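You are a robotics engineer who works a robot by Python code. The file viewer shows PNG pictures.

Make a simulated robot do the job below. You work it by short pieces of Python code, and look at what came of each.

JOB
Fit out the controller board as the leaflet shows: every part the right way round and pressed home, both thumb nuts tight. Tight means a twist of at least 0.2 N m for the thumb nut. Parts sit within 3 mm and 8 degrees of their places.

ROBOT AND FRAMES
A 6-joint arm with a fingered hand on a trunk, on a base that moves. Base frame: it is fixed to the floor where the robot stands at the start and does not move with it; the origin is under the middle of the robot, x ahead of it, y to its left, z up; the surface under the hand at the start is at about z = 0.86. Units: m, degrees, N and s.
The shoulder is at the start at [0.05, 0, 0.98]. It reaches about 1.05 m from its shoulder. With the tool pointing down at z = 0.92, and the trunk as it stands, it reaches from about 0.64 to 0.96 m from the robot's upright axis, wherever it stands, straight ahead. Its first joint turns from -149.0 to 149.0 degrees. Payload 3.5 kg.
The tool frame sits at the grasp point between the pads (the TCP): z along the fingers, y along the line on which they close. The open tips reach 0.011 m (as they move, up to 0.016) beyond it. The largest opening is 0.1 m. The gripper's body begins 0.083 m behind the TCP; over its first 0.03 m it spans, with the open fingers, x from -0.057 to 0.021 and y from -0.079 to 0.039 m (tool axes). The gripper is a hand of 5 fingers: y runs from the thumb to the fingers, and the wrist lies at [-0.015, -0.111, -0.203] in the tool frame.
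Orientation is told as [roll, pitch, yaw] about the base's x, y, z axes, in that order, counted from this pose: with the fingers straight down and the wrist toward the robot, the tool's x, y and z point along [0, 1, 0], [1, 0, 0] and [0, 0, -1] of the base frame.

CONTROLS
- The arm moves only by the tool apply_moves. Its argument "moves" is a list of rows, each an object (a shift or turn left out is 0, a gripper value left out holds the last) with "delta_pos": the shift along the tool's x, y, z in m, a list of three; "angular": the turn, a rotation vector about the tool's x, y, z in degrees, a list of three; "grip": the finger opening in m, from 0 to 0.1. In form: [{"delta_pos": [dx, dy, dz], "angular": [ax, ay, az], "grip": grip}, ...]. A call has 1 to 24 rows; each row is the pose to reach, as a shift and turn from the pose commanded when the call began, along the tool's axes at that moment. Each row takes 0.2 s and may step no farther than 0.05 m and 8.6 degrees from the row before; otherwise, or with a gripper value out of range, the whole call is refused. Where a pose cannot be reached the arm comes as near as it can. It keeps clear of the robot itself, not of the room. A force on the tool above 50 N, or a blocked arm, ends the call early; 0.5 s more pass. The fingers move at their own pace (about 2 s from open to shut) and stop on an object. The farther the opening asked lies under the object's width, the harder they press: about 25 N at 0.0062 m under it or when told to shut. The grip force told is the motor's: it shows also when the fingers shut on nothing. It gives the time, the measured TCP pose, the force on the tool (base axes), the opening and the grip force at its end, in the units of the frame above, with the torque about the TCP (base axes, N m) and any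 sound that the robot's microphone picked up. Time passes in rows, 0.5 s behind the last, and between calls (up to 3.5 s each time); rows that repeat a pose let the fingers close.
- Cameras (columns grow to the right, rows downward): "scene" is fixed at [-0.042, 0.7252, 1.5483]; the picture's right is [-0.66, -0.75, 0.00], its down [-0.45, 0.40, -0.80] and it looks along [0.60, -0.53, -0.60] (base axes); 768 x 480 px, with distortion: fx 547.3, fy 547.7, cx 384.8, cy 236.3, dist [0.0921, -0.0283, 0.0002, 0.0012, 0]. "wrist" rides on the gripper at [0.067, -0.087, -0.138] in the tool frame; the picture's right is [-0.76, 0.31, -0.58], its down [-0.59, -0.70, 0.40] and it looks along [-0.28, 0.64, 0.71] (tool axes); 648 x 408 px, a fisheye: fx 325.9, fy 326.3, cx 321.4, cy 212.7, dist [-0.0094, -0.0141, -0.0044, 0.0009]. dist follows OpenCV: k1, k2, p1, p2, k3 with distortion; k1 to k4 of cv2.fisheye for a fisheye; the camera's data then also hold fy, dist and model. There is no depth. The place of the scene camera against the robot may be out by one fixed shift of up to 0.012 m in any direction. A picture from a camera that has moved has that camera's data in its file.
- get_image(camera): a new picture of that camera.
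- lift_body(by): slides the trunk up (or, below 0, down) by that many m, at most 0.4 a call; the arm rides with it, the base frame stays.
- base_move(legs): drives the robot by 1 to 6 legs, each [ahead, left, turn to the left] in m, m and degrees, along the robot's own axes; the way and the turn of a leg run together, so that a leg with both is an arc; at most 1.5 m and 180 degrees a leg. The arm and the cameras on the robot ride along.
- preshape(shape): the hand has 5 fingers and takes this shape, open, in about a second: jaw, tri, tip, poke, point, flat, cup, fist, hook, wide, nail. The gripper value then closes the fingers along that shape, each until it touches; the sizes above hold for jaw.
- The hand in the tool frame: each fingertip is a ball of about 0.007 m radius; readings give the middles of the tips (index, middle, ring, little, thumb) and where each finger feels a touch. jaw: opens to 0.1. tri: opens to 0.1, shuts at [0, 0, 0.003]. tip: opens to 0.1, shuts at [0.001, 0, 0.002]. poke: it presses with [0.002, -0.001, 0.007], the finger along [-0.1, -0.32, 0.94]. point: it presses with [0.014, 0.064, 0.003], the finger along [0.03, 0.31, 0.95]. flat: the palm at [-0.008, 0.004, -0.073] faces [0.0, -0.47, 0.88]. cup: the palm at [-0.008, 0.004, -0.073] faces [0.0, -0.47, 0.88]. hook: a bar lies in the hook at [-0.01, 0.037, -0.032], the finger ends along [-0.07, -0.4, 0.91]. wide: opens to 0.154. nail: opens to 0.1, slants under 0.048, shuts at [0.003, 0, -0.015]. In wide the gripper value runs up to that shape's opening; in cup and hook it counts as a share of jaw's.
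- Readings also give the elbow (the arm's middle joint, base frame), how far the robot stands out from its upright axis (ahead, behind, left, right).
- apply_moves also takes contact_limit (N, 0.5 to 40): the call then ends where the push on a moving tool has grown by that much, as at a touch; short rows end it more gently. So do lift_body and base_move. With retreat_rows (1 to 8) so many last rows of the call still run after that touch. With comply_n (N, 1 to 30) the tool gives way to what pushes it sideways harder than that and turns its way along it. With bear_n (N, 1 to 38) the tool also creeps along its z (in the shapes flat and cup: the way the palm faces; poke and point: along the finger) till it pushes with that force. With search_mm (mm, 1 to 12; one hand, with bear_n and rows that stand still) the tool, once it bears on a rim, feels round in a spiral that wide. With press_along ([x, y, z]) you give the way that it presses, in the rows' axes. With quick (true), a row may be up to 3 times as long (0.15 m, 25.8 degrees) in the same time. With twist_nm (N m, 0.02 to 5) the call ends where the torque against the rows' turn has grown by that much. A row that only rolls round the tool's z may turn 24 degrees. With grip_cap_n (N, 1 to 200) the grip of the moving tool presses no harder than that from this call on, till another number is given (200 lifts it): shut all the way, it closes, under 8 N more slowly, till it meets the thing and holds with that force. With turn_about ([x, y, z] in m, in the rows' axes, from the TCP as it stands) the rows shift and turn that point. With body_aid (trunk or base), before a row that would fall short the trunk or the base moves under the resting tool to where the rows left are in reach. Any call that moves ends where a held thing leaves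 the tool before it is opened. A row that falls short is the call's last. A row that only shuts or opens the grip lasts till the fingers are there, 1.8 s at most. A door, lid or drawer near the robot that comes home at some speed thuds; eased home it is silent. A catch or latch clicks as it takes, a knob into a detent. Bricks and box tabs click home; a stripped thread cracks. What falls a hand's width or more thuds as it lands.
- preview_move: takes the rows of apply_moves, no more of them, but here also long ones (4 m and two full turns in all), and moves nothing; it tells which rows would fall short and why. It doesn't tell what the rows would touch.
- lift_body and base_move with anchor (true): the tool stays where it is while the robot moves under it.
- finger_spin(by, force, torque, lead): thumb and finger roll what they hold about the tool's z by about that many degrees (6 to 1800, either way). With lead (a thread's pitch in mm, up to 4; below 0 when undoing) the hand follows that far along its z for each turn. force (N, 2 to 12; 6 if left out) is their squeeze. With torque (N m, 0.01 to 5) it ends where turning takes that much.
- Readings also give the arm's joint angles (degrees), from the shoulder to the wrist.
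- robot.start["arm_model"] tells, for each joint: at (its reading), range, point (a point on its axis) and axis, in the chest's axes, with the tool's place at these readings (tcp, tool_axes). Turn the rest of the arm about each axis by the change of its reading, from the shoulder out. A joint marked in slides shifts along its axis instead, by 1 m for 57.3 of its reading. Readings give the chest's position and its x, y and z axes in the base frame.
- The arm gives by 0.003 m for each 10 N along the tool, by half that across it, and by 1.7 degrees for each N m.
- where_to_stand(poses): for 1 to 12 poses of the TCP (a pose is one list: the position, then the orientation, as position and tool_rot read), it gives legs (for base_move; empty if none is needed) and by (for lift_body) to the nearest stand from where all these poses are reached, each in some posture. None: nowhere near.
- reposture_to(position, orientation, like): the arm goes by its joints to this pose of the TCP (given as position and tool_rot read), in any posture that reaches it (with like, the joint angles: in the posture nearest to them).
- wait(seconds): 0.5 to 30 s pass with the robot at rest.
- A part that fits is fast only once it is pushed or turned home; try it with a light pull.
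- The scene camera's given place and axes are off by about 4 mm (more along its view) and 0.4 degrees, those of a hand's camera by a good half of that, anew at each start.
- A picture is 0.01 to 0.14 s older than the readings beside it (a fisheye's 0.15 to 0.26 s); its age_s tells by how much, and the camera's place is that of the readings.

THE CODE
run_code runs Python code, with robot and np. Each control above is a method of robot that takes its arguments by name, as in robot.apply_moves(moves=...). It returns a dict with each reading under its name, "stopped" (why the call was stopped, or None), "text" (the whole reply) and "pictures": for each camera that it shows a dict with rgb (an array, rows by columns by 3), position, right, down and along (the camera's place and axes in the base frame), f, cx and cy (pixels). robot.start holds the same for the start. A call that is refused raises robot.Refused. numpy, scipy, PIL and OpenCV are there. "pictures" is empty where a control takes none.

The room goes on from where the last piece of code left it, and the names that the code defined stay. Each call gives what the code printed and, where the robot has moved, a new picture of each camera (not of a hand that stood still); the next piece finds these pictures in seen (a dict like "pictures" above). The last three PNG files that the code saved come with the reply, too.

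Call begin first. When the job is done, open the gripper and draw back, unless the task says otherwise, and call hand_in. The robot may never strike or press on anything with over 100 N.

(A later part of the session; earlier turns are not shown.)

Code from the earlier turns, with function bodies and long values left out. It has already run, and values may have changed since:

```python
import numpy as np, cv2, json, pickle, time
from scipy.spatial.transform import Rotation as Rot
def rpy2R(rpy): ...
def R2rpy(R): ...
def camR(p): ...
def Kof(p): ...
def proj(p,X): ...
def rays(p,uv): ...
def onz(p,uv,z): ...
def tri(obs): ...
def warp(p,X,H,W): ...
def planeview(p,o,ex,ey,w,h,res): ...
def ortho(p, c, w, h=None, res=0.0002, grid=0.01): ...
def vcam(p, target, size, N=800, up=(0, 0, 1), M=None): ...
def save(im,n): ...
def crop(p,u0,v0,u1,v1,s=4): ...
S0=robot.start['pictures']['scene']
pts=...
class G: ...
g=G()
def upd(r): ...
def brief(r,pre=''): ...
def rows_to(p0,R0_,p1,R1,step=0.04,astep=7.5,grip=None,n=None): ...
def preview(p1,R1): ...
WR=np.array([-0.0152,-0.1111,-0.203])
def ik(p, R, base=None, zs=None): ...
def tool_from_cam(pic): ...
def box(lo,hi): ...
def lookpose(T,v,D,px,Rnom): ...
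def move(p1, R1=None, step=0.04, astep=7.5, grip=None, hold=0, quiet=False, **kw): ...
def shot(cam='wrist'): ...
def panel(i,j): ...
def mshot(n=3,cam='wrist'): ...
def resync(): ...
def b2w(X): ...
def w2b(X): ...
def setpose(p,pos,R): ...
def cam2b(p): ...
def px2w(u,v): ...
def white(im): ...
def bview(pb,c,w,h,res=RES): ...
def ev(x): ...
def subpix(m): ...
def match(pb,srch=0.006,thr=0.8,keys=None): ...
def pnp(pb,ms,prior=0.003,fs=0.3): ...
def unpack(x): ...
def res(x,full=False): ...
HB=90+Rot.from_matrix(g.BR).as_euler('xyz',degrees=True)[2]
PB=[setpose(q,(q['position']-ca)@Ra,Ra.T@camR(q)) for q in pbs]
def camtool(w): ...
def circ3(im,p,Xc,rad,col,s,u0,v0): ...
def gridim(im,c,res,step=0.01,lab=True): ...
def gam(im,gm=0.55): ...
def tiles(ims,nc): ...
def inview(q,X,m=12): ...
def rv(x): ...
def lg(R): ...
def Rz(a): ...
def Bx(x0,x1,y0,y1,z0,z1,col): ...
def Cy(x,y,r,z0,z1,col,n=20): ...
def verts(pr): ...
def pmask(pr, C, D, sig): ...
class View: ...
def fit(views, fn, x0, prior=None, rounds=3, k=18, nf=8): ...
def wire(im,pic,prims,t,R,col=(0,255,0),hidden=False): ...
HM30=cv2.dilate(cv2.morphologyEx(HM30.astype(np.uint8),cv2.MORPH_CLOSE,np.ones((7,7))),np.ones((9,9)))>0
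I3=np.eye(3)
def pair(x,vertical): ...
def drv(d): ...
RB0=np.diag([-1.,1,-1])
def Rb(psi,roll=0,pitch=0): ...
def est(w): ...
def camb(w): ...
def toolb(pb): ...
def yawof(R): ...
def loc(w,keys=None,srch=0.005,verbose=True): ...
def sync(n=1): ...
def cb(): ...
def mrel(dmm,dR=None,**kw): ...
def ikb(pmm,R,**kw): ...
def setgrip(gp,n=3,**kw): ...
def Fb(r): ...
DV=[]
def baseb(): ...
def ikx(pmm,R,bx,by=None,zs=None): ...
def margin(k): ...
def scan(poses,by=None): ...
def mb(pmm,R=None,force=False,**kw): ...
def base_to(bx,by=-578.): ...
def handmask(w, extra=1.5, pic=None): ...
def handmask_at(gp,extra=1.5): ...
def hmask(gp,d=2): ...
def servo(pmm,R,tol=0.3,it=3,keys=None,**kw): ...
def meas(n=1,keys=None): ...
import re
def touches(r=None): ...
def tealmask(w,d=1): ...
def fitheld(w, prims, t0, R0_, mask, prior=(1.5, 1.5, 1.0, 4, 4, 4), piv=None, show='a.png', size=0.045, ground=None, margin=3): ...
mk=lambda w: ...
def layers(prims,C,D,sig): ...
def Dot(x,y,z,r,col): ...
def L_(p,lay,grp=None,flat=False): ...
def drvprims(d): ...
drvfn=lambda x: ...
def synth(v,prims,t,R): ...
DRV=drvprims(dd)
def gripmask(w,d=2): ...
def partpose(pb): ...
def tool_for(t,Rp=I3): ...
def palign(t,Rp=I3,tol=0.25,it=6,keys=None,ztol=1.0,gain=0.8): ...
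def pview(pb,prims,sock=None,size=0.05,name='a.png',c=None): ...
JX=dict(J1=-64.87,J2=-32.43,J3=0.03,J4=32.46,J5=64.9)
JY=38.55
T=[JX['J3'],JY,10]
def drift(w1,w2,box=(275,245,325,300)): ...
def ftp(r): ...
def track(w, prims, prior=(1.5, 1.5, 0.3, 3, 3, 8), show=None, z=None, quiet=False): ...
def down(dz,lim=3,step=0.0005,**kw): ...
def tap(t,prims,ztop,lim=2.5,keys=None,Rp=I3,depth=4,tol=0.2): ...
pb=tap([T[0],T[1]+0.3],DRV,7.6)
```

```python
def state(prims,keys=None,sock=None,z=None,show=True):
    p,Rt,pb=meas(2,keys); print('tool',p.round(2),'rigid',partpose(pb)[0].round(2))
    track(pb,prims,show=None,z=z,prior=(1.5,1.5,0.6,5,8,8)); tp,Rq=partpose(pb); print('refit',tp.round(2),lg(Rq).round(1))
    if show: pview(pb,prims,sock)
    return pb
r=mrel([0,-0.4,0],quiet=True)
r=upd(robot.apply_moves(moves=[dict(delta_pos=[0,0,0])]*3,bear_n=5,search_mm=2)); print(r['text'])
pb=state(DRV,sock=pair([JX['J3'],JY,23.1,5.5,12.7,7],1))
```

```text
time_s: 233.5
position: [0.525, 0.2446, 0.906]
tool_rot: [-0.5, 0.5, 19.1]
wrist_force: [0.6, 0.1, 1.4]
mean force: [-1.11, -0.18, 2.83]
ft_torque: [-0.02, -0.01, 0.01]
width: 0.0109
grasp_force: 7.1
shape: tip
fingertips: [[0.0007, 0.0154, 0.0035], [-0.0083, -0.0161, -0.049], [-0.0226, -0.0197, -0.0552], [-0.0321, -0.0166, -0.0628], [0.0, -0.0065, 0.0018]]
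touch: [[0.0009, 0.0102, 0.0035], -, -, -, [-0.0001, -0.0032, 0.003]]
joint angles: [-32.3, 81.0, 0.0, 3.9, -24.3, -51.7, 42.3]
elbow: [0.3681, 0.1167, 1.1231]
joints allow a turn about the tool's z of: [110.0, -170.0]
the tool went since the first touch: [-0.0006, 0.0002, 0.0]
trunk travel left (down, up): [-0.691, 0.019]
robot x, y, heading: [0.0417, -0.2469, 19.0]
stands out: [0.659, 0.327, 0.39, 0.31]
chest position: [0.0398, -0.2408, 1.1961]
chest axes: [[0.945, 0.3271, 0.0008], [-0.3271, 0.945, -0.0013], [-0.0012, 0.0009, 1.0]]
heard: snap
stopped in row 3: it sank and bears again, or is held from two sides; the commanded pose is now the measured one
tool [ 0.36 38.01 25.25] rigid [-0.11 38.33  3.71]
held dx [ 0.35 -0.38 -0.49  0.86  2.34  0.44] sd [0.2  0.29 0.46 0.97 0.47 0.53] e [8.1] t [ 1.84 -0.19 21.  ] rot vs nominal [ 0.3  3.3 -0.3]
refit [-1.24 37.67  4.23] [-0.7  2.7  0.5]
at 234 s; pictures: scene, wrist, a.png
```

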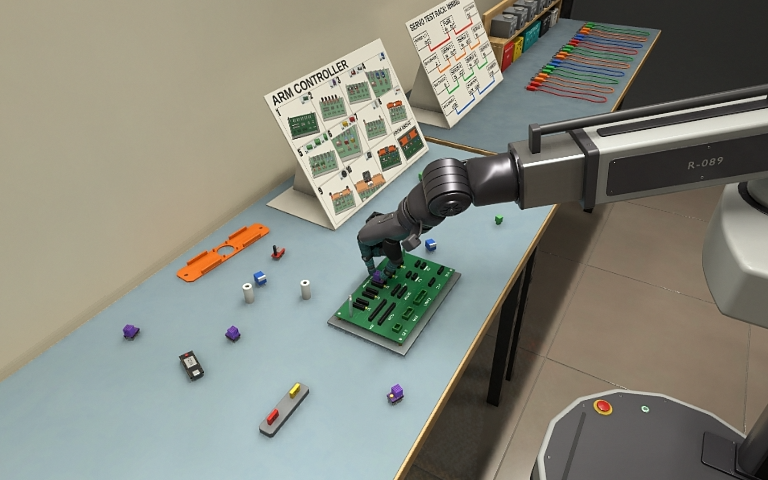

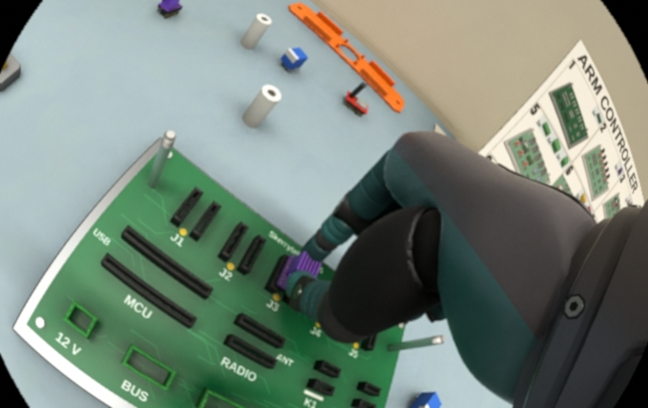

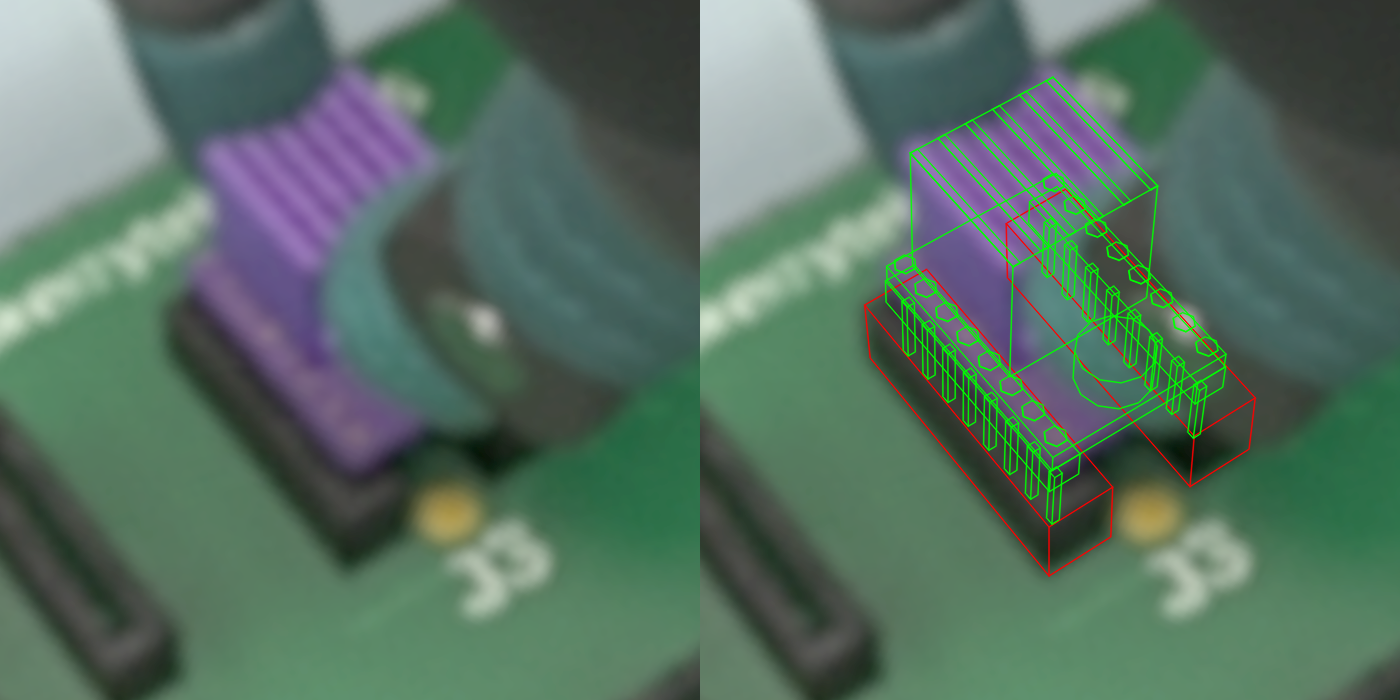

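```python
def bear(F,n=6,**kw):
    r=upd(robot.apply_moves(moves=[dict(delta_pos=[0,0,0])]*n,bear_n=F,**kw))
    print('bear',F,ftp(r),'mean',r.get('mean force'),'|',[l for l in r['text'].split('\n') if l.startswith(('heard','the tool went','stopped'))])
    sync(1); return r
r=bear(10,8); p,Rt,pb=meas(2); print(p,partpose(pb)[0])
r=mrel([0,0,0.8],quiet=True); print(ftp(r))
r=setgrip(0.022,4); print(ftp(r))
r=mrel([0,0,25],step=0.006,hold=1,contact_limit=4)
A=[meas(3)[2]]
r=mrel([40,0,30],hold=2); A.append(meas(3)[2])
r=mb([40,0,90],Rb(-25),hold=2); A.append(meas(3)[2])
r=mb([50,50,90],Rb(70),hold=2); A.append(meas(3)[2])
def fitpose(pbs,prims,t0,yaw0=0,gp=0.02,ground=None,prior=(2,2,3,4,4,6),name='a.png',size=0.045,extra=[],margin=2,R0_=None):
    R0_=Rz(yaw0) if R0_ is None else R0_
    fn=lambda x:(extra+prims,(np.array(t0)+x[:3])*1e-3,rv(x[3:])@R0_)
    x=np.zeros(6)
    for k in range(2):
        vs=[View(q,*fn(x),margin=margin,mask=hmask(gp,3),ground=ground) for q in pbs]
        x,sd,e=fit(vs,fn,np.zeros(6),prior=prior,rounds=2)
    _,t,R=fn(x); print('pose',(t*1e3).round(2),'tilt',x[3:5].round(1),'yaw',np.round(Rot.from_matrix(R).as_euler('xyz',degrees=True)[2],1),'sd',sd.round(2),np.round(e,1))
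    if name:
        c=np.vstack([verts(p) for p in prims]); c=R@((c.min(0)+c.max(0))/2)+t
        V=[vcam(q,c,size,400) for q in pbs]; save(tiles([gam(v['rgb'],0.7) for v in V]+[wire(gam(v['rgb'],0.7),v,prims,t,R) for v in V],len(V)),name)
    return t*1e3,R
t,R=fitpose(A,[p for p in DRV if p['grp']!='pin'],[0,38.5,3.0])
```

```text
bear 10 t=235.3 idx [ 0.7 15.4  3.5] th [ 0.  -6.5  1.8] gf 6.7 touch [[1.1, 10.3, 3.5], [0.6, -4.3, 6.1]] F [-0.6, 0.2, 9.2] mean [-0.22, -0.33, 8.86] | []
[ 0.3017 37.4307 24.6074] [-1.3231 37.0962  3.5941]
t=235.8 idx [ 0.7 15.4  3.5] th [ 0.  -6.5  1.8] gf 7.1 touch [[1.4, 10.5, 3.9], [0.0, -4.0, 5.2]] F [-2.6, -0.8, 8.7]
t=238.7 idx [ 0.5 18.7  2.9] th [  0.1 -18.7   2.9] gf 0.1 touch None F [-0.1, 0.3, 0.6]
 pos [0.5228, 0.2452, 0.9269] rot [-0.5, 0.5, 19.1] F [1.0, 0.1, 0.5] T [0.02, -0.03, -0.02] w 0.0243 gf 0.0 
 pos [0.5373, 0.2068, 0.9561] rot [-0.5, 0.5, 19.1] F [-0.1, 0.6, 0.3] T [0.02, 0.02, -0.03] w 0.0243 gf 0.1 
 pos [0.5014, 0.1955, 0.9655] rot [0.2, -0.4, -6.3] F [0.0, -0.3, -0.1] T [0.03, 0.03, 0.01] w 0.0243 gf 0.1 
 pos [0.5537, 0.2038, 0.9652] rot [-0.2, -0.1, 88.9] F [-0.5, -1.2, 0.1] T [-0.05, 0.03, 0.02] w 0.0243 gf 0.0 
pose [-0.31 38.38  3.45] tilt [-0.5  0.5] yaw 0.2 sd [0.07 0.08 0.06 0.25 0.22 0.2 ] [ 9.1 12.7 13.1 13.5]
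at 245 s; pictures: scene, wrist, a.png
```

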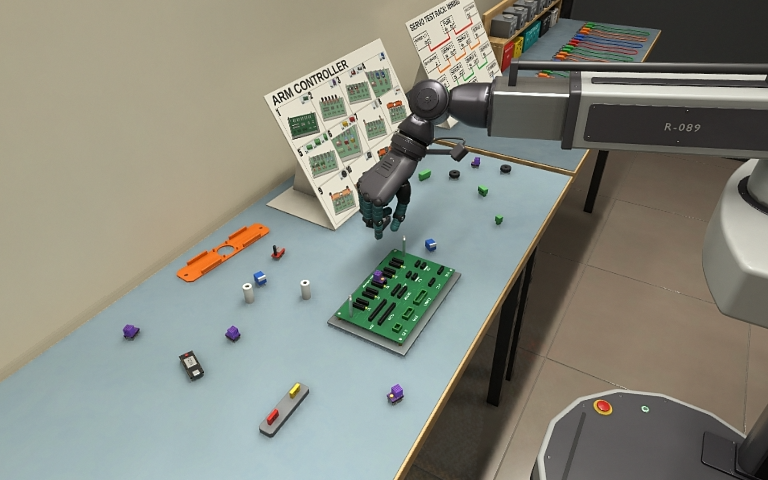

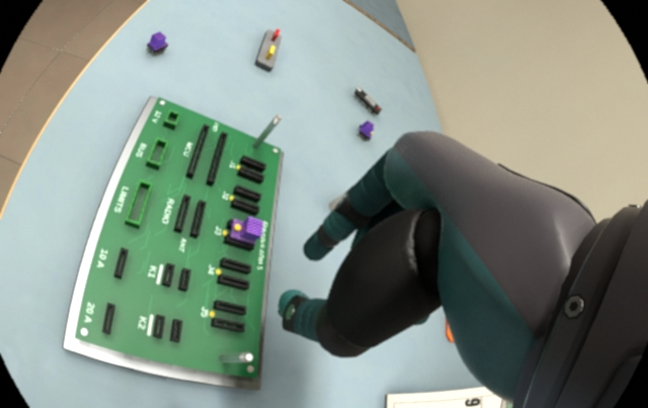

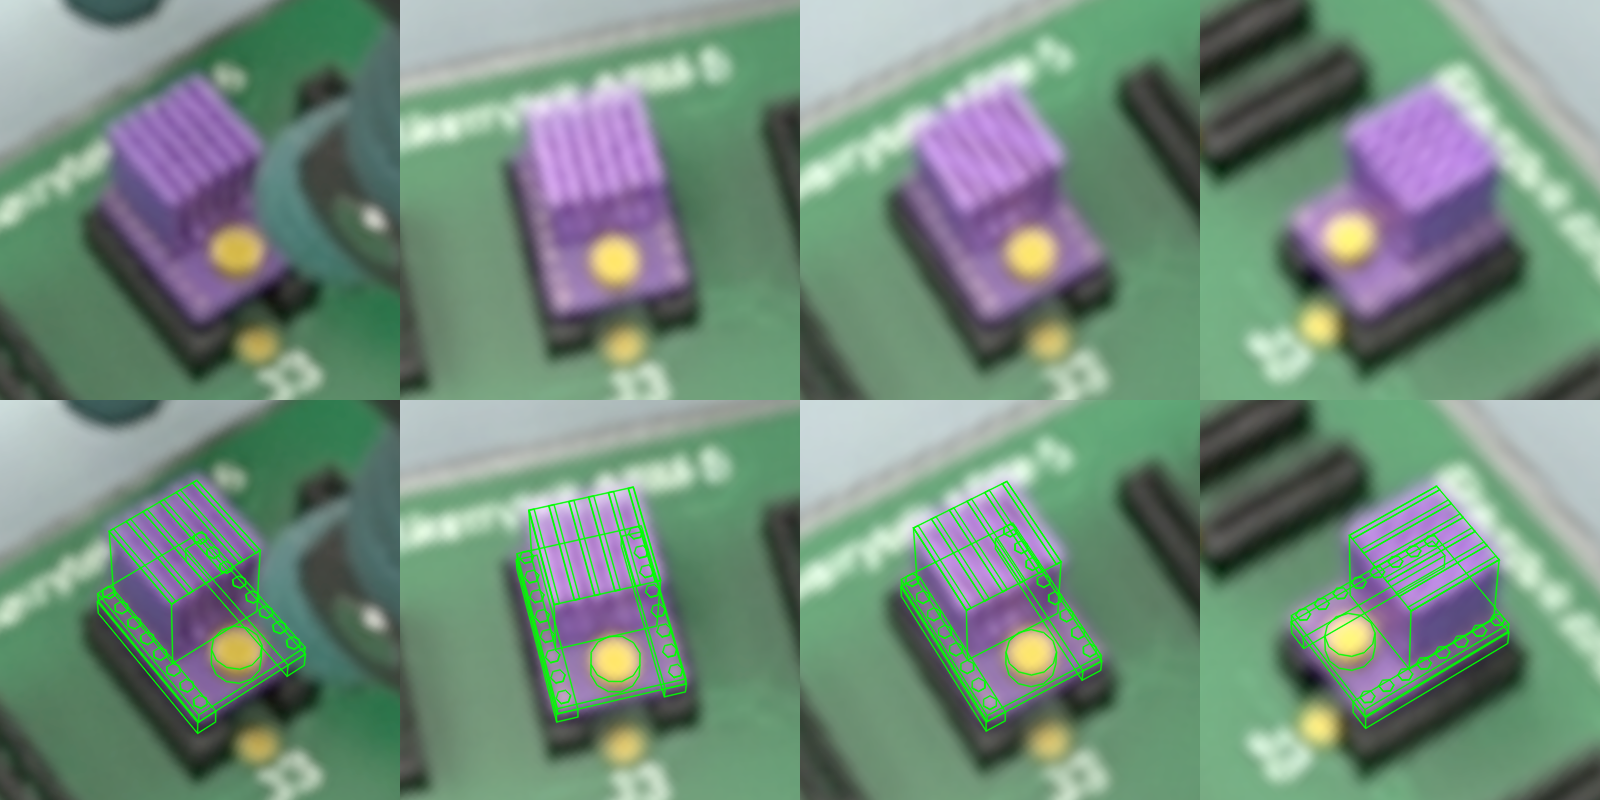

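```python
SB=cam2b(S0); ms=match(SB,0.016,0.7); print(len(ms)); 
if len(ms)>6:
    d=np.median([v[2] for v in ms.values()],0); print(d); ms={k:v for k,v in ms.items() if np.linalg.norm(v[2]-d)<0.003}
    SB,e=pnp(SB,ms,0.004); print(len(ms),np.median(list(e.values())),SB['position']-w2b(S0['position']))
PP={k:onz(SB,v,-0.009)[0]*1e3 for k,v in pts.items()}
for k,v in PP.items(): print(k,v.round(0))
ALL=PB+DV+A
def bestviews(X,n=3,pool=None):
    c=[]
    for q in (pool or ALL):
        if not inview(q,X,25): continue
        u,v=proj(q,X)[0]
        if cv2.dilate(HM30.astype(np.uint8),np.ones((21,21)))[int(v),int(u)]: continue
        c.append((np.linalg.norm(q['position']-X),q))
    return [q for _,q in sorted(c,key=lambda a:a[0])[:n]]
ims=[]
for k in ['d4','d2','d1','mcu','joy','b1','fuseY','d5']:
    X=PP[k]*1e-3; qs=bestviews(X,2)
    for q in qs: ims.append(gridim(gam(bview(q,X,0.07,0.07,0.0002),0.7),X,0.0002))
    for i in range(2-len(qs)): ims.append(np.zeros((350,350,3),np.uint8))
save(tiles(ims,4),'a.png')
```

```text
27
[0.0143 0.0001 0.    ]
27 0.11689265080905353 [-0.0138 -0.0027  0.0003]
mcu [-301.  203.   -9.]
d1 [-297.  344.   -9.]
d2 [-219.  192.   -9.]
d3 [-159.   25.   -9.]
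d4 [-192. -102.   -9.]
d5 [530.  62.  -9.]
fuseR [-311.   34.   -9.]
fuseY [-260.   33.   -9.]
sp1 [-138.  231.   -9.]
sp2 [-81. 145.  -9.]
b1 [-89. 244.  -9.]
b2 [163.  11.  -9.]
joy [-13. 263.  -9.]
fan [183. 147.  -9.]
or1 [-148.  372.   -9.]
or2 [ 35. 349.  -9.]
g1 [408. 148.  -9.]
g2 [409.  -4.  -9.]
g3 [319. -77.  -9.]
n1 [443.  84.  -9.]
n2 [531. -13.  -9.]
bc1 [-122.   70.   -9.]
bc2 [-120.  -78.   -9.]
bc3 [107. -79.  -9.]
lf1 [113. 212.  -9.]
lf2 [530. 194.  -9.]
at 245 s; pictures: a.png
```

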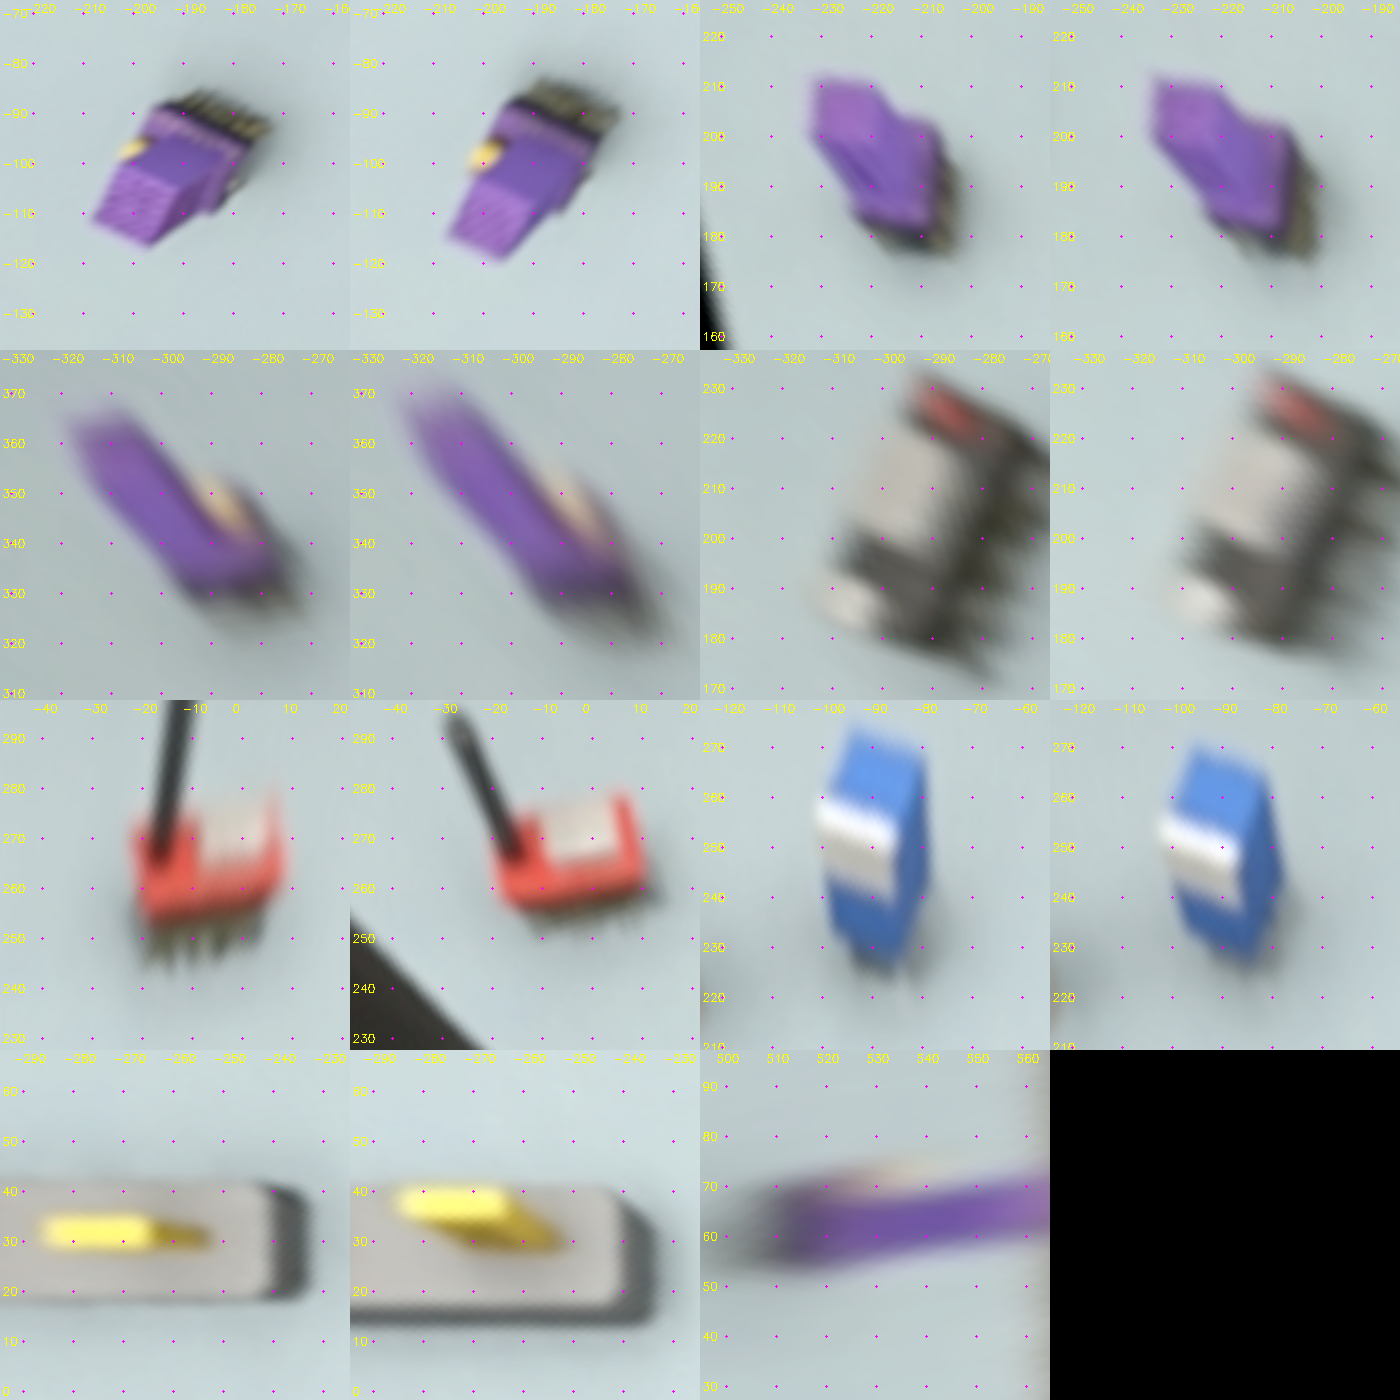

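```python
r=mb([0,0,200],Rb(70))
P=[-200,-330,330]; R=Rb(125,pitch=-12); print(ikb(P,R),R[:,2])
r=mb([-130,-150,280],Rb(100)); r=mb(P,R,hold=2)
w=mshot(2); q=camb(w)
save(np.hstack([gridim(bview(q,[-0.6,-0.7,z],2.0,2.0,0.003),[-0.6,-0.7],0.003,0.2) for z in (-0.02,-0.879)]),'a.png')
```

```text
pos [0.4893, 0.2342, 1.0754] rot [-0.2, -0.1, 88.7] F [-0.2, -0.4, -0.1] T [-0.04, -0.02, 0.0] w 0.0243 gf 0.1 
{'yaw': 52.5, 'el': 21.0, 'L': 0.525, 'bend': 91.2, 'ok': True} [-0.1703 -0.1193 -0.9781]
 pos [0.3052, 0.3082, 1.1566] rot [-0.2, -0.2, 118.8] F [-0.2, 0.8, 0.0] T [0.01, -0.01, -0.03] w 0.0243 gf 0.0 
 pos [0.1122, 0.3159, 1.2065] rot [0.1, -12.2, 144.0] F [0.4, -0.1, 0.4] T [0.0, -0.02, -0.04] w 0.0243 gf 0.1
at 250 s; pictures: scene, wrist, a.png
```

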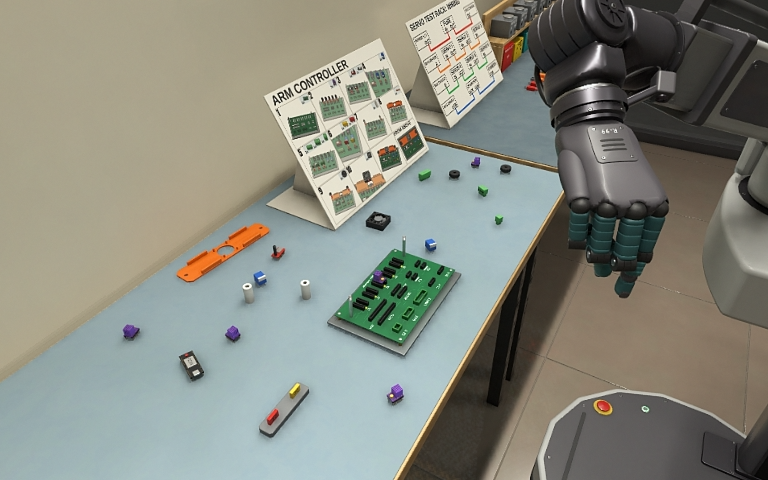

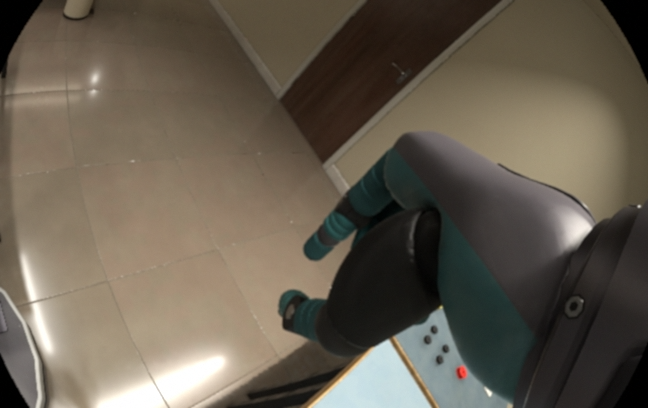

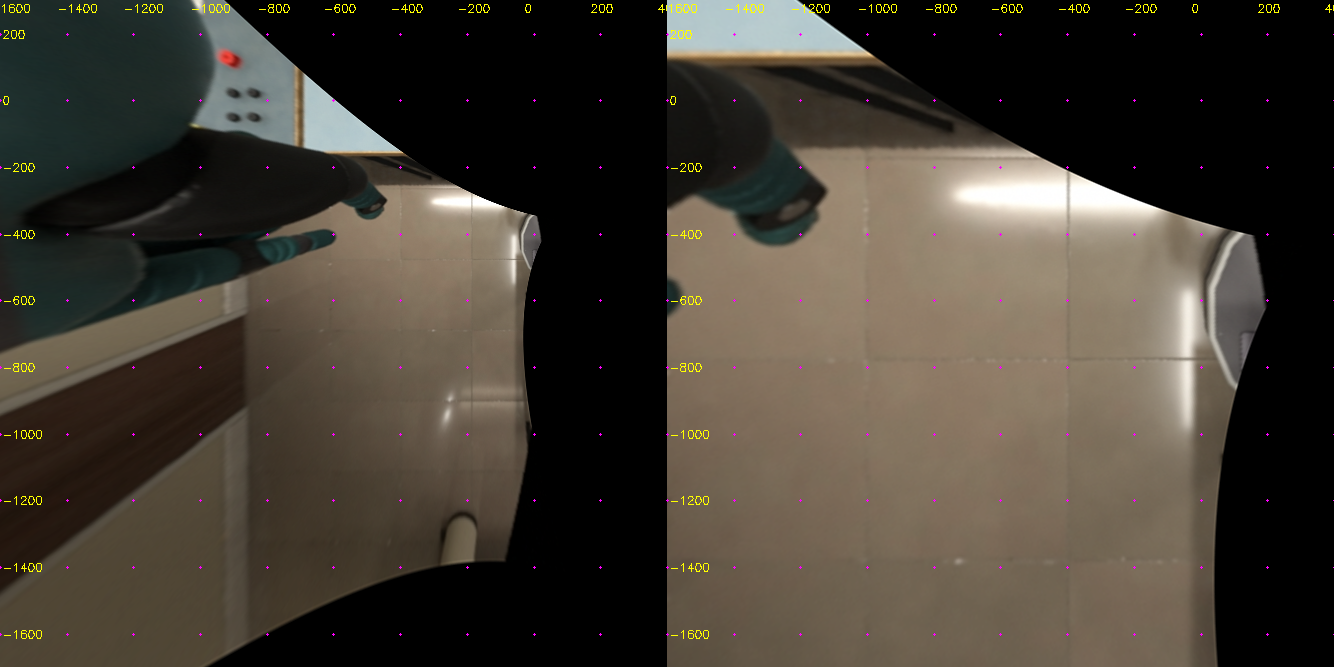

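```python
r=mb([-130,-150,280],Rb(100)); r=mb([100,0,220],Rb(40)); r=mb([305,60,200],Rb(0))
w=base_to(-400)
def topview(X,D=0.24,yaw=0,px=(190,210)):
    p,R=lookpose(b2w(np.array(X)*1e-3),[0,0,-1],D,px,rpy2R([0,0,HB+yaw])); return w2b(p)*1e3,g.BR.T@R
SV={}
for k,X in [('d2',[-260,200,-10]),('d1',[-297,300,-10]),('fuse',[-270,60,-10])]:
    P,R=topview(X); print(k,P.round(),ikb(P,R))
```

```text
pos [0.3061, 0.3093, 1.1553] rot [0.4, -0.2, 118.9] F [0.3, 0.2, 0.4] T [0.01, 0.02, -0.04] w 0.0243 gf 0.1 
Traceback (most recent call last):
  File "code46", line 2, in <module>
    r=mb([-130,-150,280],Rb(100)); r=mb([100,0,220],Rb(40)); r=mb([305,60,200],Rb(0))
                                     ~~^^^^^^^^^^^^^^^^^^^^
  File "code26", line 5, in mb
    if not k['ok'] and not force: raise RuntimeError('out of reach %s'%k)
                                  ^^^^^^^^^^^^^^^^^^^^^^^^^^^^^^^^^^^^^^^
RuntimeError: out of reach {'yaw': 14.7, 'el': 12.8, 'L': 0.481, 'bend': 69.3, 'ok': False}
at 252 s; pictures: scene, wrist
```

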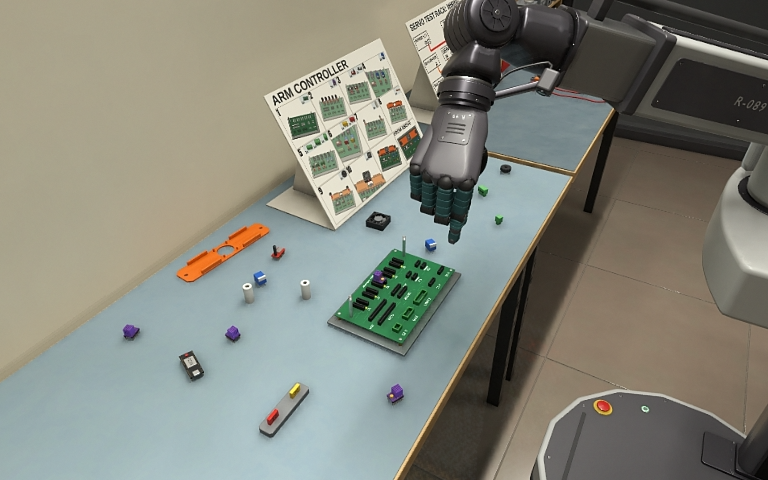

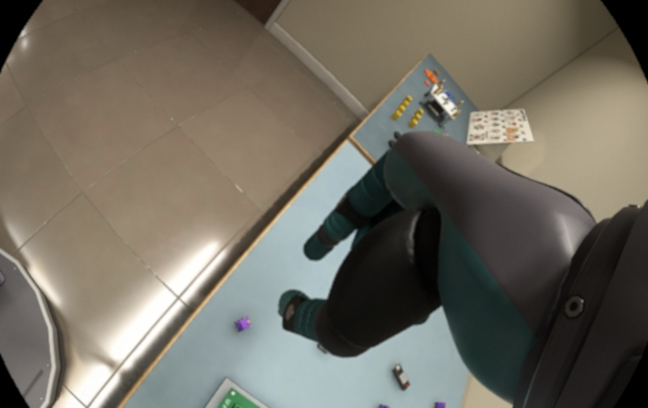

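```python
lib7=r'''
HPTS=np.vstack([box([-0.058,-0.045,-0.127],[0.024,0.05,-0.025]),box([-0.01,-0.035,-0.02],[0.012,0.035,0.012]),box([0.04,-0.115,-0.17],[0.09,-0.06,-0.115]),box([-0.075,-0.17,-0.26],[0.045,-0.05,-0.15])])*1e3
def obst(P,R):
    Q=np.array(P)+HPTS@R.T
    inl=(Q[:,0]>85)&(Q[:,2]<275)
    d=np.where(inl,(195+(Q[:,2]+20)*0.56-Q[:,1])*0.87,999)
    return min(d.min(),(425-Q[:,1]).min())
def path(P1,R1):
    P0,R0_=cb(); c=g.r['chest position']; ax=np.array(g.r['chest axes'][0]); sh=w2b(np.array(c)+0.05*ax)*1e3
    def dec(P,R):
        d=np.array(P)+R@WR*1e3-sh; a=np.degrees(np.arctan2(-d[0],d[1])); y=yawof(R); rel=(y-a+180)%360-180
        return np.array([a,np.hypot(d[0],d[1]),P[2],rel]),lg(Rb(y).T@R)
    a0,t0=dec(P0,R0_); a1,t1=dec(P1,R1); out=[]
    for s in np.linspace(0,1,201):
        a=a0+(a1-a0)*s; R=Rb(a[0]+a[3])@rv(t0+(t1-t0)*s); w=sh[:2]+a[1]*np.array([-np.sin(np.radians(a[0])),np.cos(np.radians(a[0]))])
        out.append((np.r_[w-(R@WR*1e3)[:2],a[2]],R))
    return out
def go(P1,R1=None,step=35,astep=7,hold=2,grip=None,check=True,quiet=False,**kw):
    R1=cb()[1] if R1 is None else R1; P1=np.array(P1,float); pts=path(P1,R1)
    k=ikb(P1,R1)
    if not k['ok']: raise RuntimeError('out of reach %s'%k)
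    if check:
        m=min(obst(P,R) for P,R in pts[5::5])
        if m<10: raise RuntimeError('obstacle %.0f'%m)
    way=[]; Pl,Rl=pts[0]
    for i in range(1,201):
        if i==200 or np.linalg.norm(pts[i+1][0]-Pl)>step or np.linalg.norm(lg(Rl.T@pts[i+1][1]))>astep:
            Pl,Rl=pts[i]; way.append(pts[i])
    way+=[way[-1]]*hold
    for i in range(0,len(way),24):
        rows=[]
        for P,R in way[i:i+24]: rows+=rows_to(g.cp,g.cR,b2w(P*1e-3),g.BR@R,n=1,grip=grip)
        r=upd(robot.apply_moves(moves=rows,**kw)); g.cp,g.cR=b2w(P*1e-3),g.BR@R
        if r['stopped']:
            sync(); raise RuntimeError('stopped: '+r['stopped'])
    if np.linalg.norm(g.p-g.cp)>0.004: print('resync',((g.p-g.cp)*1e3).round(1)); sync(2)
    if not quiet: print('at',w2b(g.p).round(4)*1e3,'yaw %.1f'%yawof(g.BR.T@g.R),'F',r['wrist_force'],'gf',r['grasp_force'])
    return r
def park(z=150):
    b=baseb(); P,R=cb()
    if P[2]<z-5: go([P[0],P[1],z],R,quiet=True,hold=0,check=False)
    return go([b[0],b[1]+670,z],Rb(0),hold=1)
'''
open('lib7.py','w').write(lib7); exec(lib7)
park(150)
w=base_to(-400)
def topview(X,D=0.24,yaw=0,px=(190,210)):
    p,R=lookpose(b2w(np.array(X)*1e-3),[0,0,-1],D,px,rpy2R([0,0,HB+yaw])); return w2b(p)*1e3,g.BR.T@R
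for k,X in [('d2',[-260,200,-10]),('d1',[-297,280,-10]),('fuse',[-270,60,-10])]:
    P,R=topview(X); print(k,P.round(),ikb(P,R),obst(P,R))
```

```text
at [303.7  91.7 146.7] yaw 0.0 F [-0.2, 0.4, 0.6] gf 0.0
base [-399. -580.] [-0.188, 0.4254, 18.8] tool [-400.2   91.8  146.7]
d2 [-186.  212.   70.] {'yaw': -16.7, 'el': -1.1, 'L': 0.772, 'bend': 80.0, 'ok': True} 108.30531844668076
d1 [-223.  292.   70.] {'yaw': -12.8, 'el': -1.0, 'L': 0.84, 'bend': 80.1, 'ok': False} 28.305318446680758
fuse [-196.   72.   70.] {'yaw': -19.4, 'el': -1.3, 'L': 0.636, 'bend': 79.8, 'ok': True} 248.30531844668093
at 260 s; pictures: scene, wrist
```

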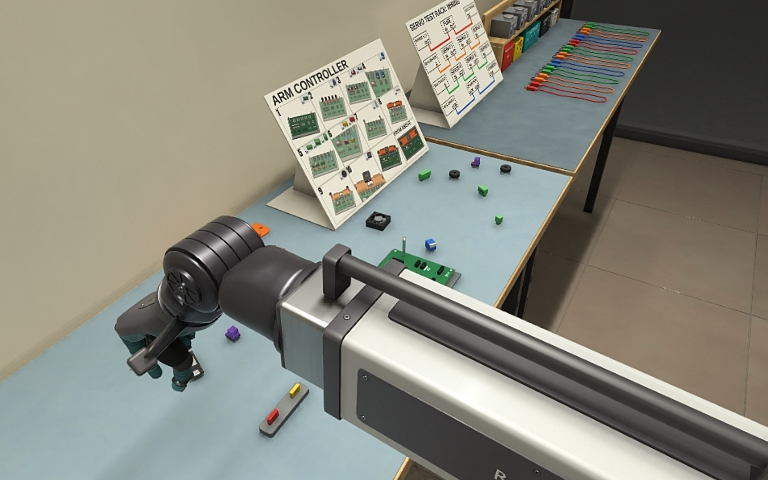

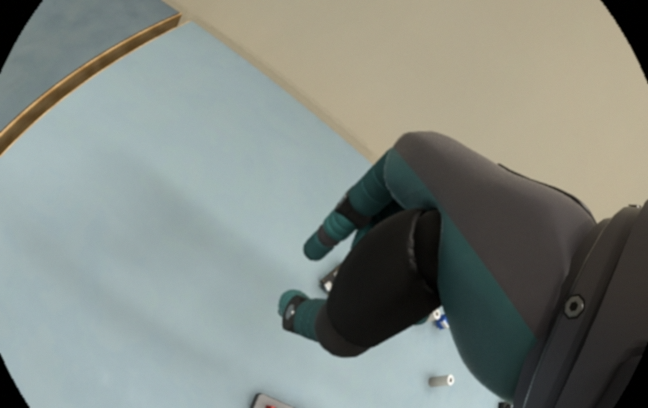

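```python
def base_to(bx,by=-578.):
    cur=baseb(); ax=g.r['chest axes'][0]; h=np.degrees(np.arctan2(ax[1],ax[0]))
    d=g.BR@np.array([bx-cur[0],by-cur[1],0])*1e-3; d=Rz(-h)@d
    lo=-700 if max(bx,cur[0])<-380 else -600
    assert lo<=by<=-490 and (cur[1]>-605 or bx<-380)
    turn=HB-h if abs(HB-h)>0.7 else 0
    r=upd(robot.base_move(legs=[[float(d[0]),float(d[1]),float(turn)]]))
    if r['stopped']: print('BASE STOP',r['stopped'])
    w=sync(2); print('base',baseb().round(),r['robot x, y, heading'],'tool',cb()[0].round(1)); return w
ZT=-19.9; BIAS=[]
def look(n=2,keys=None):
    w=mshot(n); pb,ok=loc(w,keys,verbose=False); pb['ok']=ok
    if ok:
        d=(toolb(pb)[0]-toolb(camb(w))[0])*1e3; BIAS.append((ikb(*cb())['L'],yawof(cb()[1]),baseb()[0],*d))
    return pb
def fitground(pb,prims,t0,yaw0,gp,wide=0,name='a.png',size=0.05,zs=None,z0=None,yaws=None):
    pbs=pb if isinstance(pb,list) else [pb]
    t0=np.array([t0[0],t0[1],ZT if z0 is None else z0]); masks=[hmask(gp,3) for q in pbs]
    fn=lambda x:(prims,(t0+x[:3])*1e-3,Rz(yaw0+x[3]))
    if wide:
        simple=[p for p in prims if p.get('grp') not in ('pin','pad','fin')]
        f2=lambda x:(simple,)+fn(x)[1:]
        v=View(pbs[0],*f2(np.zeros(4)),margin=int(wide*2+4),mask=masks[0],sig=1.5); c=[]
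        for yaw in (yaws if yaws is not None else (-20,-10,0,10,20)):
            for dx in np.arange(-wide,wide+.1,2):
                for dy in np.arange(-wide,wide+.1,2):
                    x=np.array([dx,dy,0,yaw],float); r=v.res(*f2(x)); c.append((r@r,x))
        x=min(c,key=lambda a:a[0])[1]; t0=t0+x[:3]; yaw0=yaw0+x[3]
        x,sd,e=fit([v],f2,np.zeros(4),prior=[5,5,0.1,15],rounds=1); t0=t0+x[:3]; yaw0=yaw0+x[3]
    zs=zs or (0.15 if pbs[0].get('ok') else 0.8)
    x=np.zeros(4)
    for k in range(2):
        vs=[View(q,*fn(x),margin=4,mask=m,ground=0) for q,m in zip(pbs,masks)]
        x,sd,e=fit(vs,fn,np.zeros(4),prior=[4,4,zs,10],rounds=2)
    _,t,R=fn(x); print('ground pose',(t*1e3).round(2),'yaw %.1f'%(yaw0+x[3]),'sd',sd.round(2),np.round(e,1),'board' if pbs[0].get('ok') else 'reading')
    if name:
        c=np.vstack([verts(p) for p in prims]); c=R@((c.min(0)+c.max(0))/2)+t
        v=vcam(pbs[-1],c,size,500); save(np.hstack([gam(v['rgb'],0.7),wire(gam(v['rgb'],0.7),v,prims,t,R)]),name)
    return t*1e3,yaw0+x[3]
def grasp_pose(t,yaw,gpt,flip=0,mid=(0.7,1.5,3.0)):
    # gpt: point in the part frame that the middle between the tips should take
    R=Rb(yaw+flip); return np.array(t)+Rz(yaw)@np.array(gpt,float)-R@np.array(mid),R
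w=base_to(-400,-630)
GD=[0,3.1,18.5]
t,yaw=np.array([-191,-101,ZT]),-115
P,R=grasp_pose(t,yaw,GD); print(ikb(P,R))
r=go(P+[0,0,110],R,grip=0.026); r=go(P+[0,0,50],R)
pb=look(3); t,yaw=fitground(pb,DRV,t,yaw,0.026,wide=4)
```

```text
base [-400. -629.] [-0.2347, 0.4075, 19.4] tool [-401.1   41.5  146.8]
{'yaw': -11.7, 'el': -12.1, 'L': 0.532, 'bend': 88.3, 'ok': True}
at [-190.6 -104.1  111.6] yaw -115.0 F [-0.3, -0.3, -0.6] gf 0.0
at [-190.8 -102.9   50.9] yaw -115.0 F [-0.1, 0.0, 0.6] gf 0.0
ground pose [-192.46 -100.98  -19.86] yaw -114.9 sd [0.06 0.09 0.15 0.38] [7.2] board
at 266 s; pictures: scene, wrist, a.png
```

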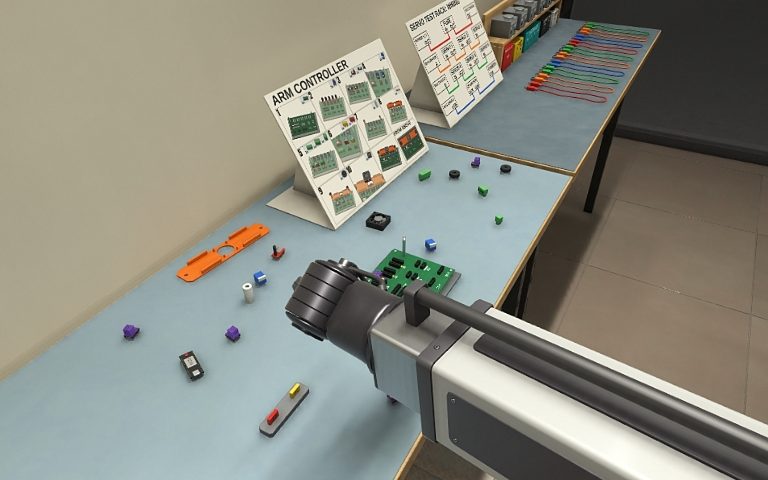

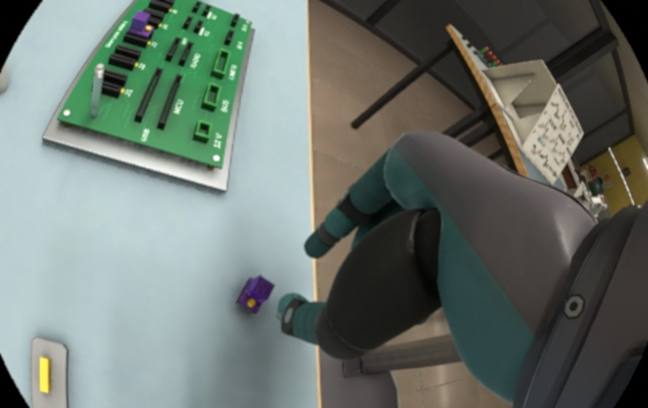

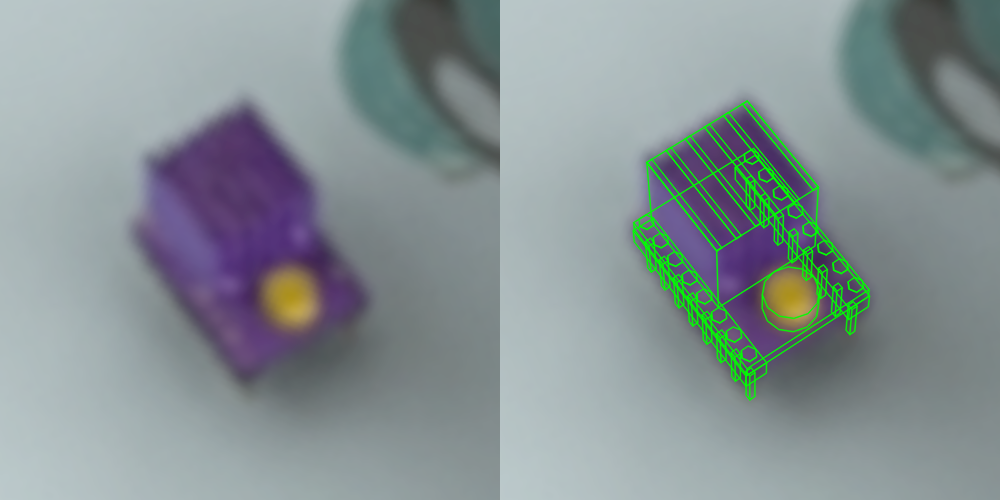

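```python
def vmove(pb,P,R,step=0.006,lim=4,hold=2,**kw):
    p,Rt=toolb(pb); dr=lg(R@Rt.T)
    if abs(dr).max()<0.3: dr=None
    r=mrel(np.array(P)-p*1e3,dr,step=step,hold=hold,quiet=True,contact_limit=lim,**kw)
    return r
def descend(pb,prims,t,yaw,gpt,gp,flip=0,h1=20,mid=(0.7,1.5,3.0),z0=None,size=0.05):
    P,R=grasp_pose(t,yaw,gpt,flip,mid); r=vmove(pb,P+[0,0,h1],R,step=0.01,grip=gp)
    pb=look(3); t,yaw=fitground(pb,prims,t,yaw,gp,name=None,z0=z0)
    P,R=grasp_pose(t,yaw,gpt,flip,mid); r=vmove(pb,P,R,step=0.003,lim=3)
    if r['stopped']: print('TOUCH on the way down',ftp(r))
    pb=look(3); t,yaw=fitground(pb,prims,t,yaw,gp,z0=z0,size=size)
    P,R=grasp_pose(t,yaw,gpt,flip,mid); p,Rt=toolb(pb); print('left to go (tool axes)',(Rt.T@(P-p*1e3)).round(2),lg(R@Rt.T).round(1),ftp(r))
    return pb,t,yaw
def grab(pb,prims,t,yaw,cap=7,lift=25,dy=1.0,name='b.png',size=0.045):
    p,Rt=toolb(pb); g.tH=Rt.T@(np.array(t)-p*1e3)+[0,dy,0]; g.RH=Rt.T@Rz(yaw); z=g.tH[2]; print('tH at table',g.tH.round(2))
    r=setgrip(0.0,4,grip_cap_n=cap); print(ftp(r))
    r=upd(robot.wait(seconds=0.5)); print(ftp(r))
    r=mrel([0,0,lift],step=0.005,hold=2,quiet=True); print(ftp(r),r['stopped'])
    w=mshot(3); track(w,prims,z=z,show=name); g.zH=z
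pb,t,yaw=descend(pb,DRV,t,yaw,GD,0.02)
```

```text
ground pose [-192.52 -100.81  -19.91] yaw -115.4 sd [0.07 0.1  0.15 0.33] [7.2] board
ground pose [-192.02 -101.23  -19.91] yaw -115.1 sd [0.1  0.13 0.15 0.57] [5.6] board
left to go (tool axes) [-0.72  0.09 -0.02] [0.2 0.  0.5] t=270.1 idx [ 0.8 17.   2.5] th [  0.  -17.6   2.8] gf 0.0 touch None F [0.1, -0.1, 0.5]
at 270 s; pictures: scene, wrist, a.png
```

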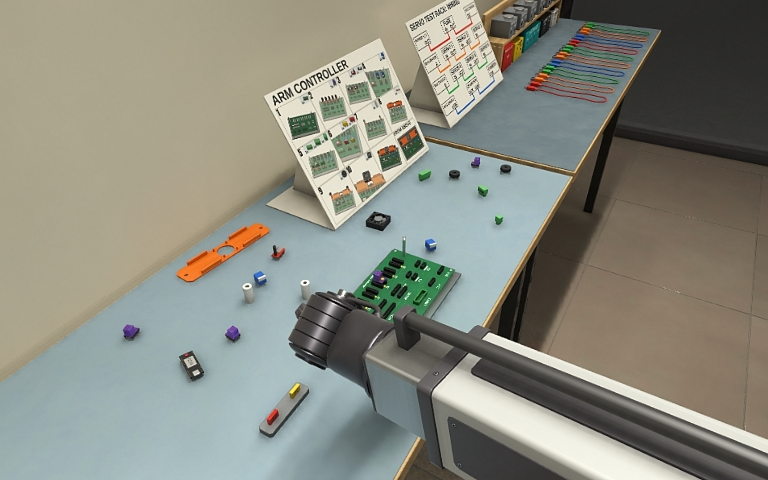

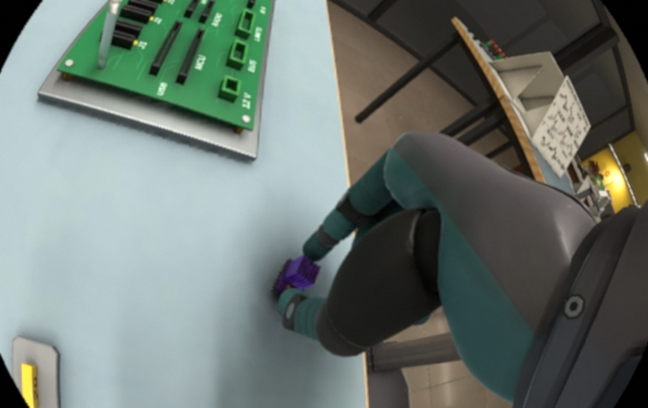

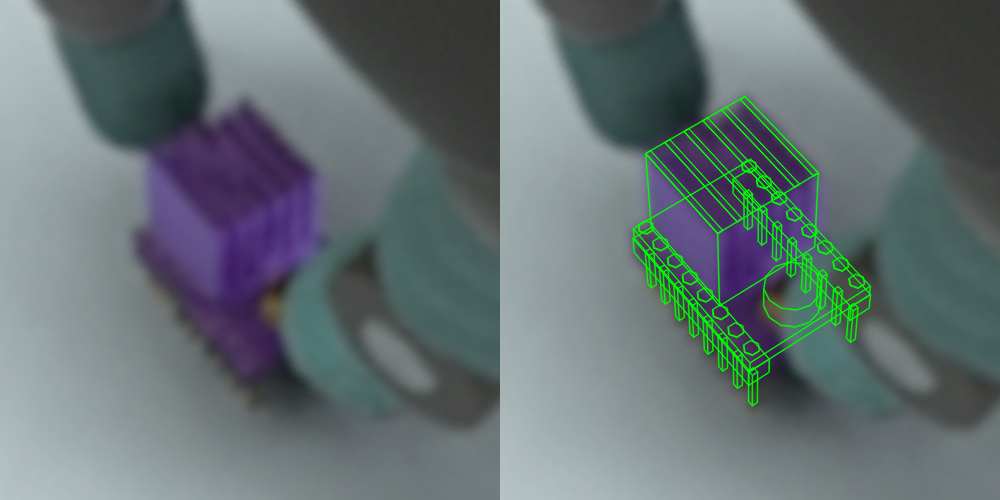

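```python
grab(pb,DRV,t,yaw)
P,R=cb(); r=go([P[0],P[1],110],R,hold=0)
T=[JX['J1'],JY,10]; P,R=tool_for(T); print(ikb(P,R))
r=go([P[0],P[1],110],R); r=go(P+[0,0,35],R,step=15)
pb=look(3); track(pb,DRV,z=g.zH,show='a.png'); print(partpose(pb)[0],ftp(g.r))
```

```text
tH at table [ 0.02 -0.55 21.48]
t=271.8 idx [ 1.6 13.8  3. ] th [ 0.8 -9.1  2. ] gf 6.9 touch [[1.3, 9.3, 4.1], [0.7, -5.3, 3.9]] F [-0.8, -0.9, 1.8]
t=272.3 idx [ 1.6 13.8  3. ] th [ 0.8 -9.1  2. ] gf 6.8 touch [[0.4, 10.0, 3.2], [0.2, -5.4, 4.0]] F [-0.3, 0.0, 2.1]
t=274.9 idx [ 1.6 13.8  3. ] th [ 0.8 -9.1  2. ] gf 7.3 touch [[1.3, 9.1, 3.4], [-0.3, -3.8, 3.1]] F [-0.1, 0.6, -0.1] None
held dx [-0.27  0.28 -0.01 -3.09  2.35 -3.93] sd [0.11 0.17 0.25 0.56 0.35 0.35] e [7.3] t [ 1.55  0.63 21.57] rot vs nominal [-2.9  2.6 -0.4]
at [-190.2 -102.7  110.7] yaw -115.6 F [-0.7, 0.1, -0.2] gf 6.9
{'yaw': -33.7, 'el': -7.0, 'L': 0.624, 'bend': 54.0, 'ok': True}
at [-64.1  36.5 110.2] yaw -0.4 F [0.4, -0.6, -0.4] gf 6.8
at [-65.   38.   67.1] yaw -0.6 F [0.4, -0.7, 0.3] gf 7.0
held dx [ 0.2   1.15 -0.17  0.63 -1.01  0.89] sd [0.11 0.19 0.26 0.65 0.05 0.42] e [9.6] t [ 1.45  1.59 21.29] rot vs nominal [-2.3  1.6  0.5]
[-66.3542  39.4088  44.2035] t=280.9 idx [ 0.3 14.2  3. ] th [ 0.3 -7.8  2.6] gf 7.0 touch [[1.6, 9.9, 3.8], [0.9, -3.9, 3.7]] F [0.4, -0.7, 0.3]
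at 281 s; pictures: scene, wrist, b.png, a.png
```

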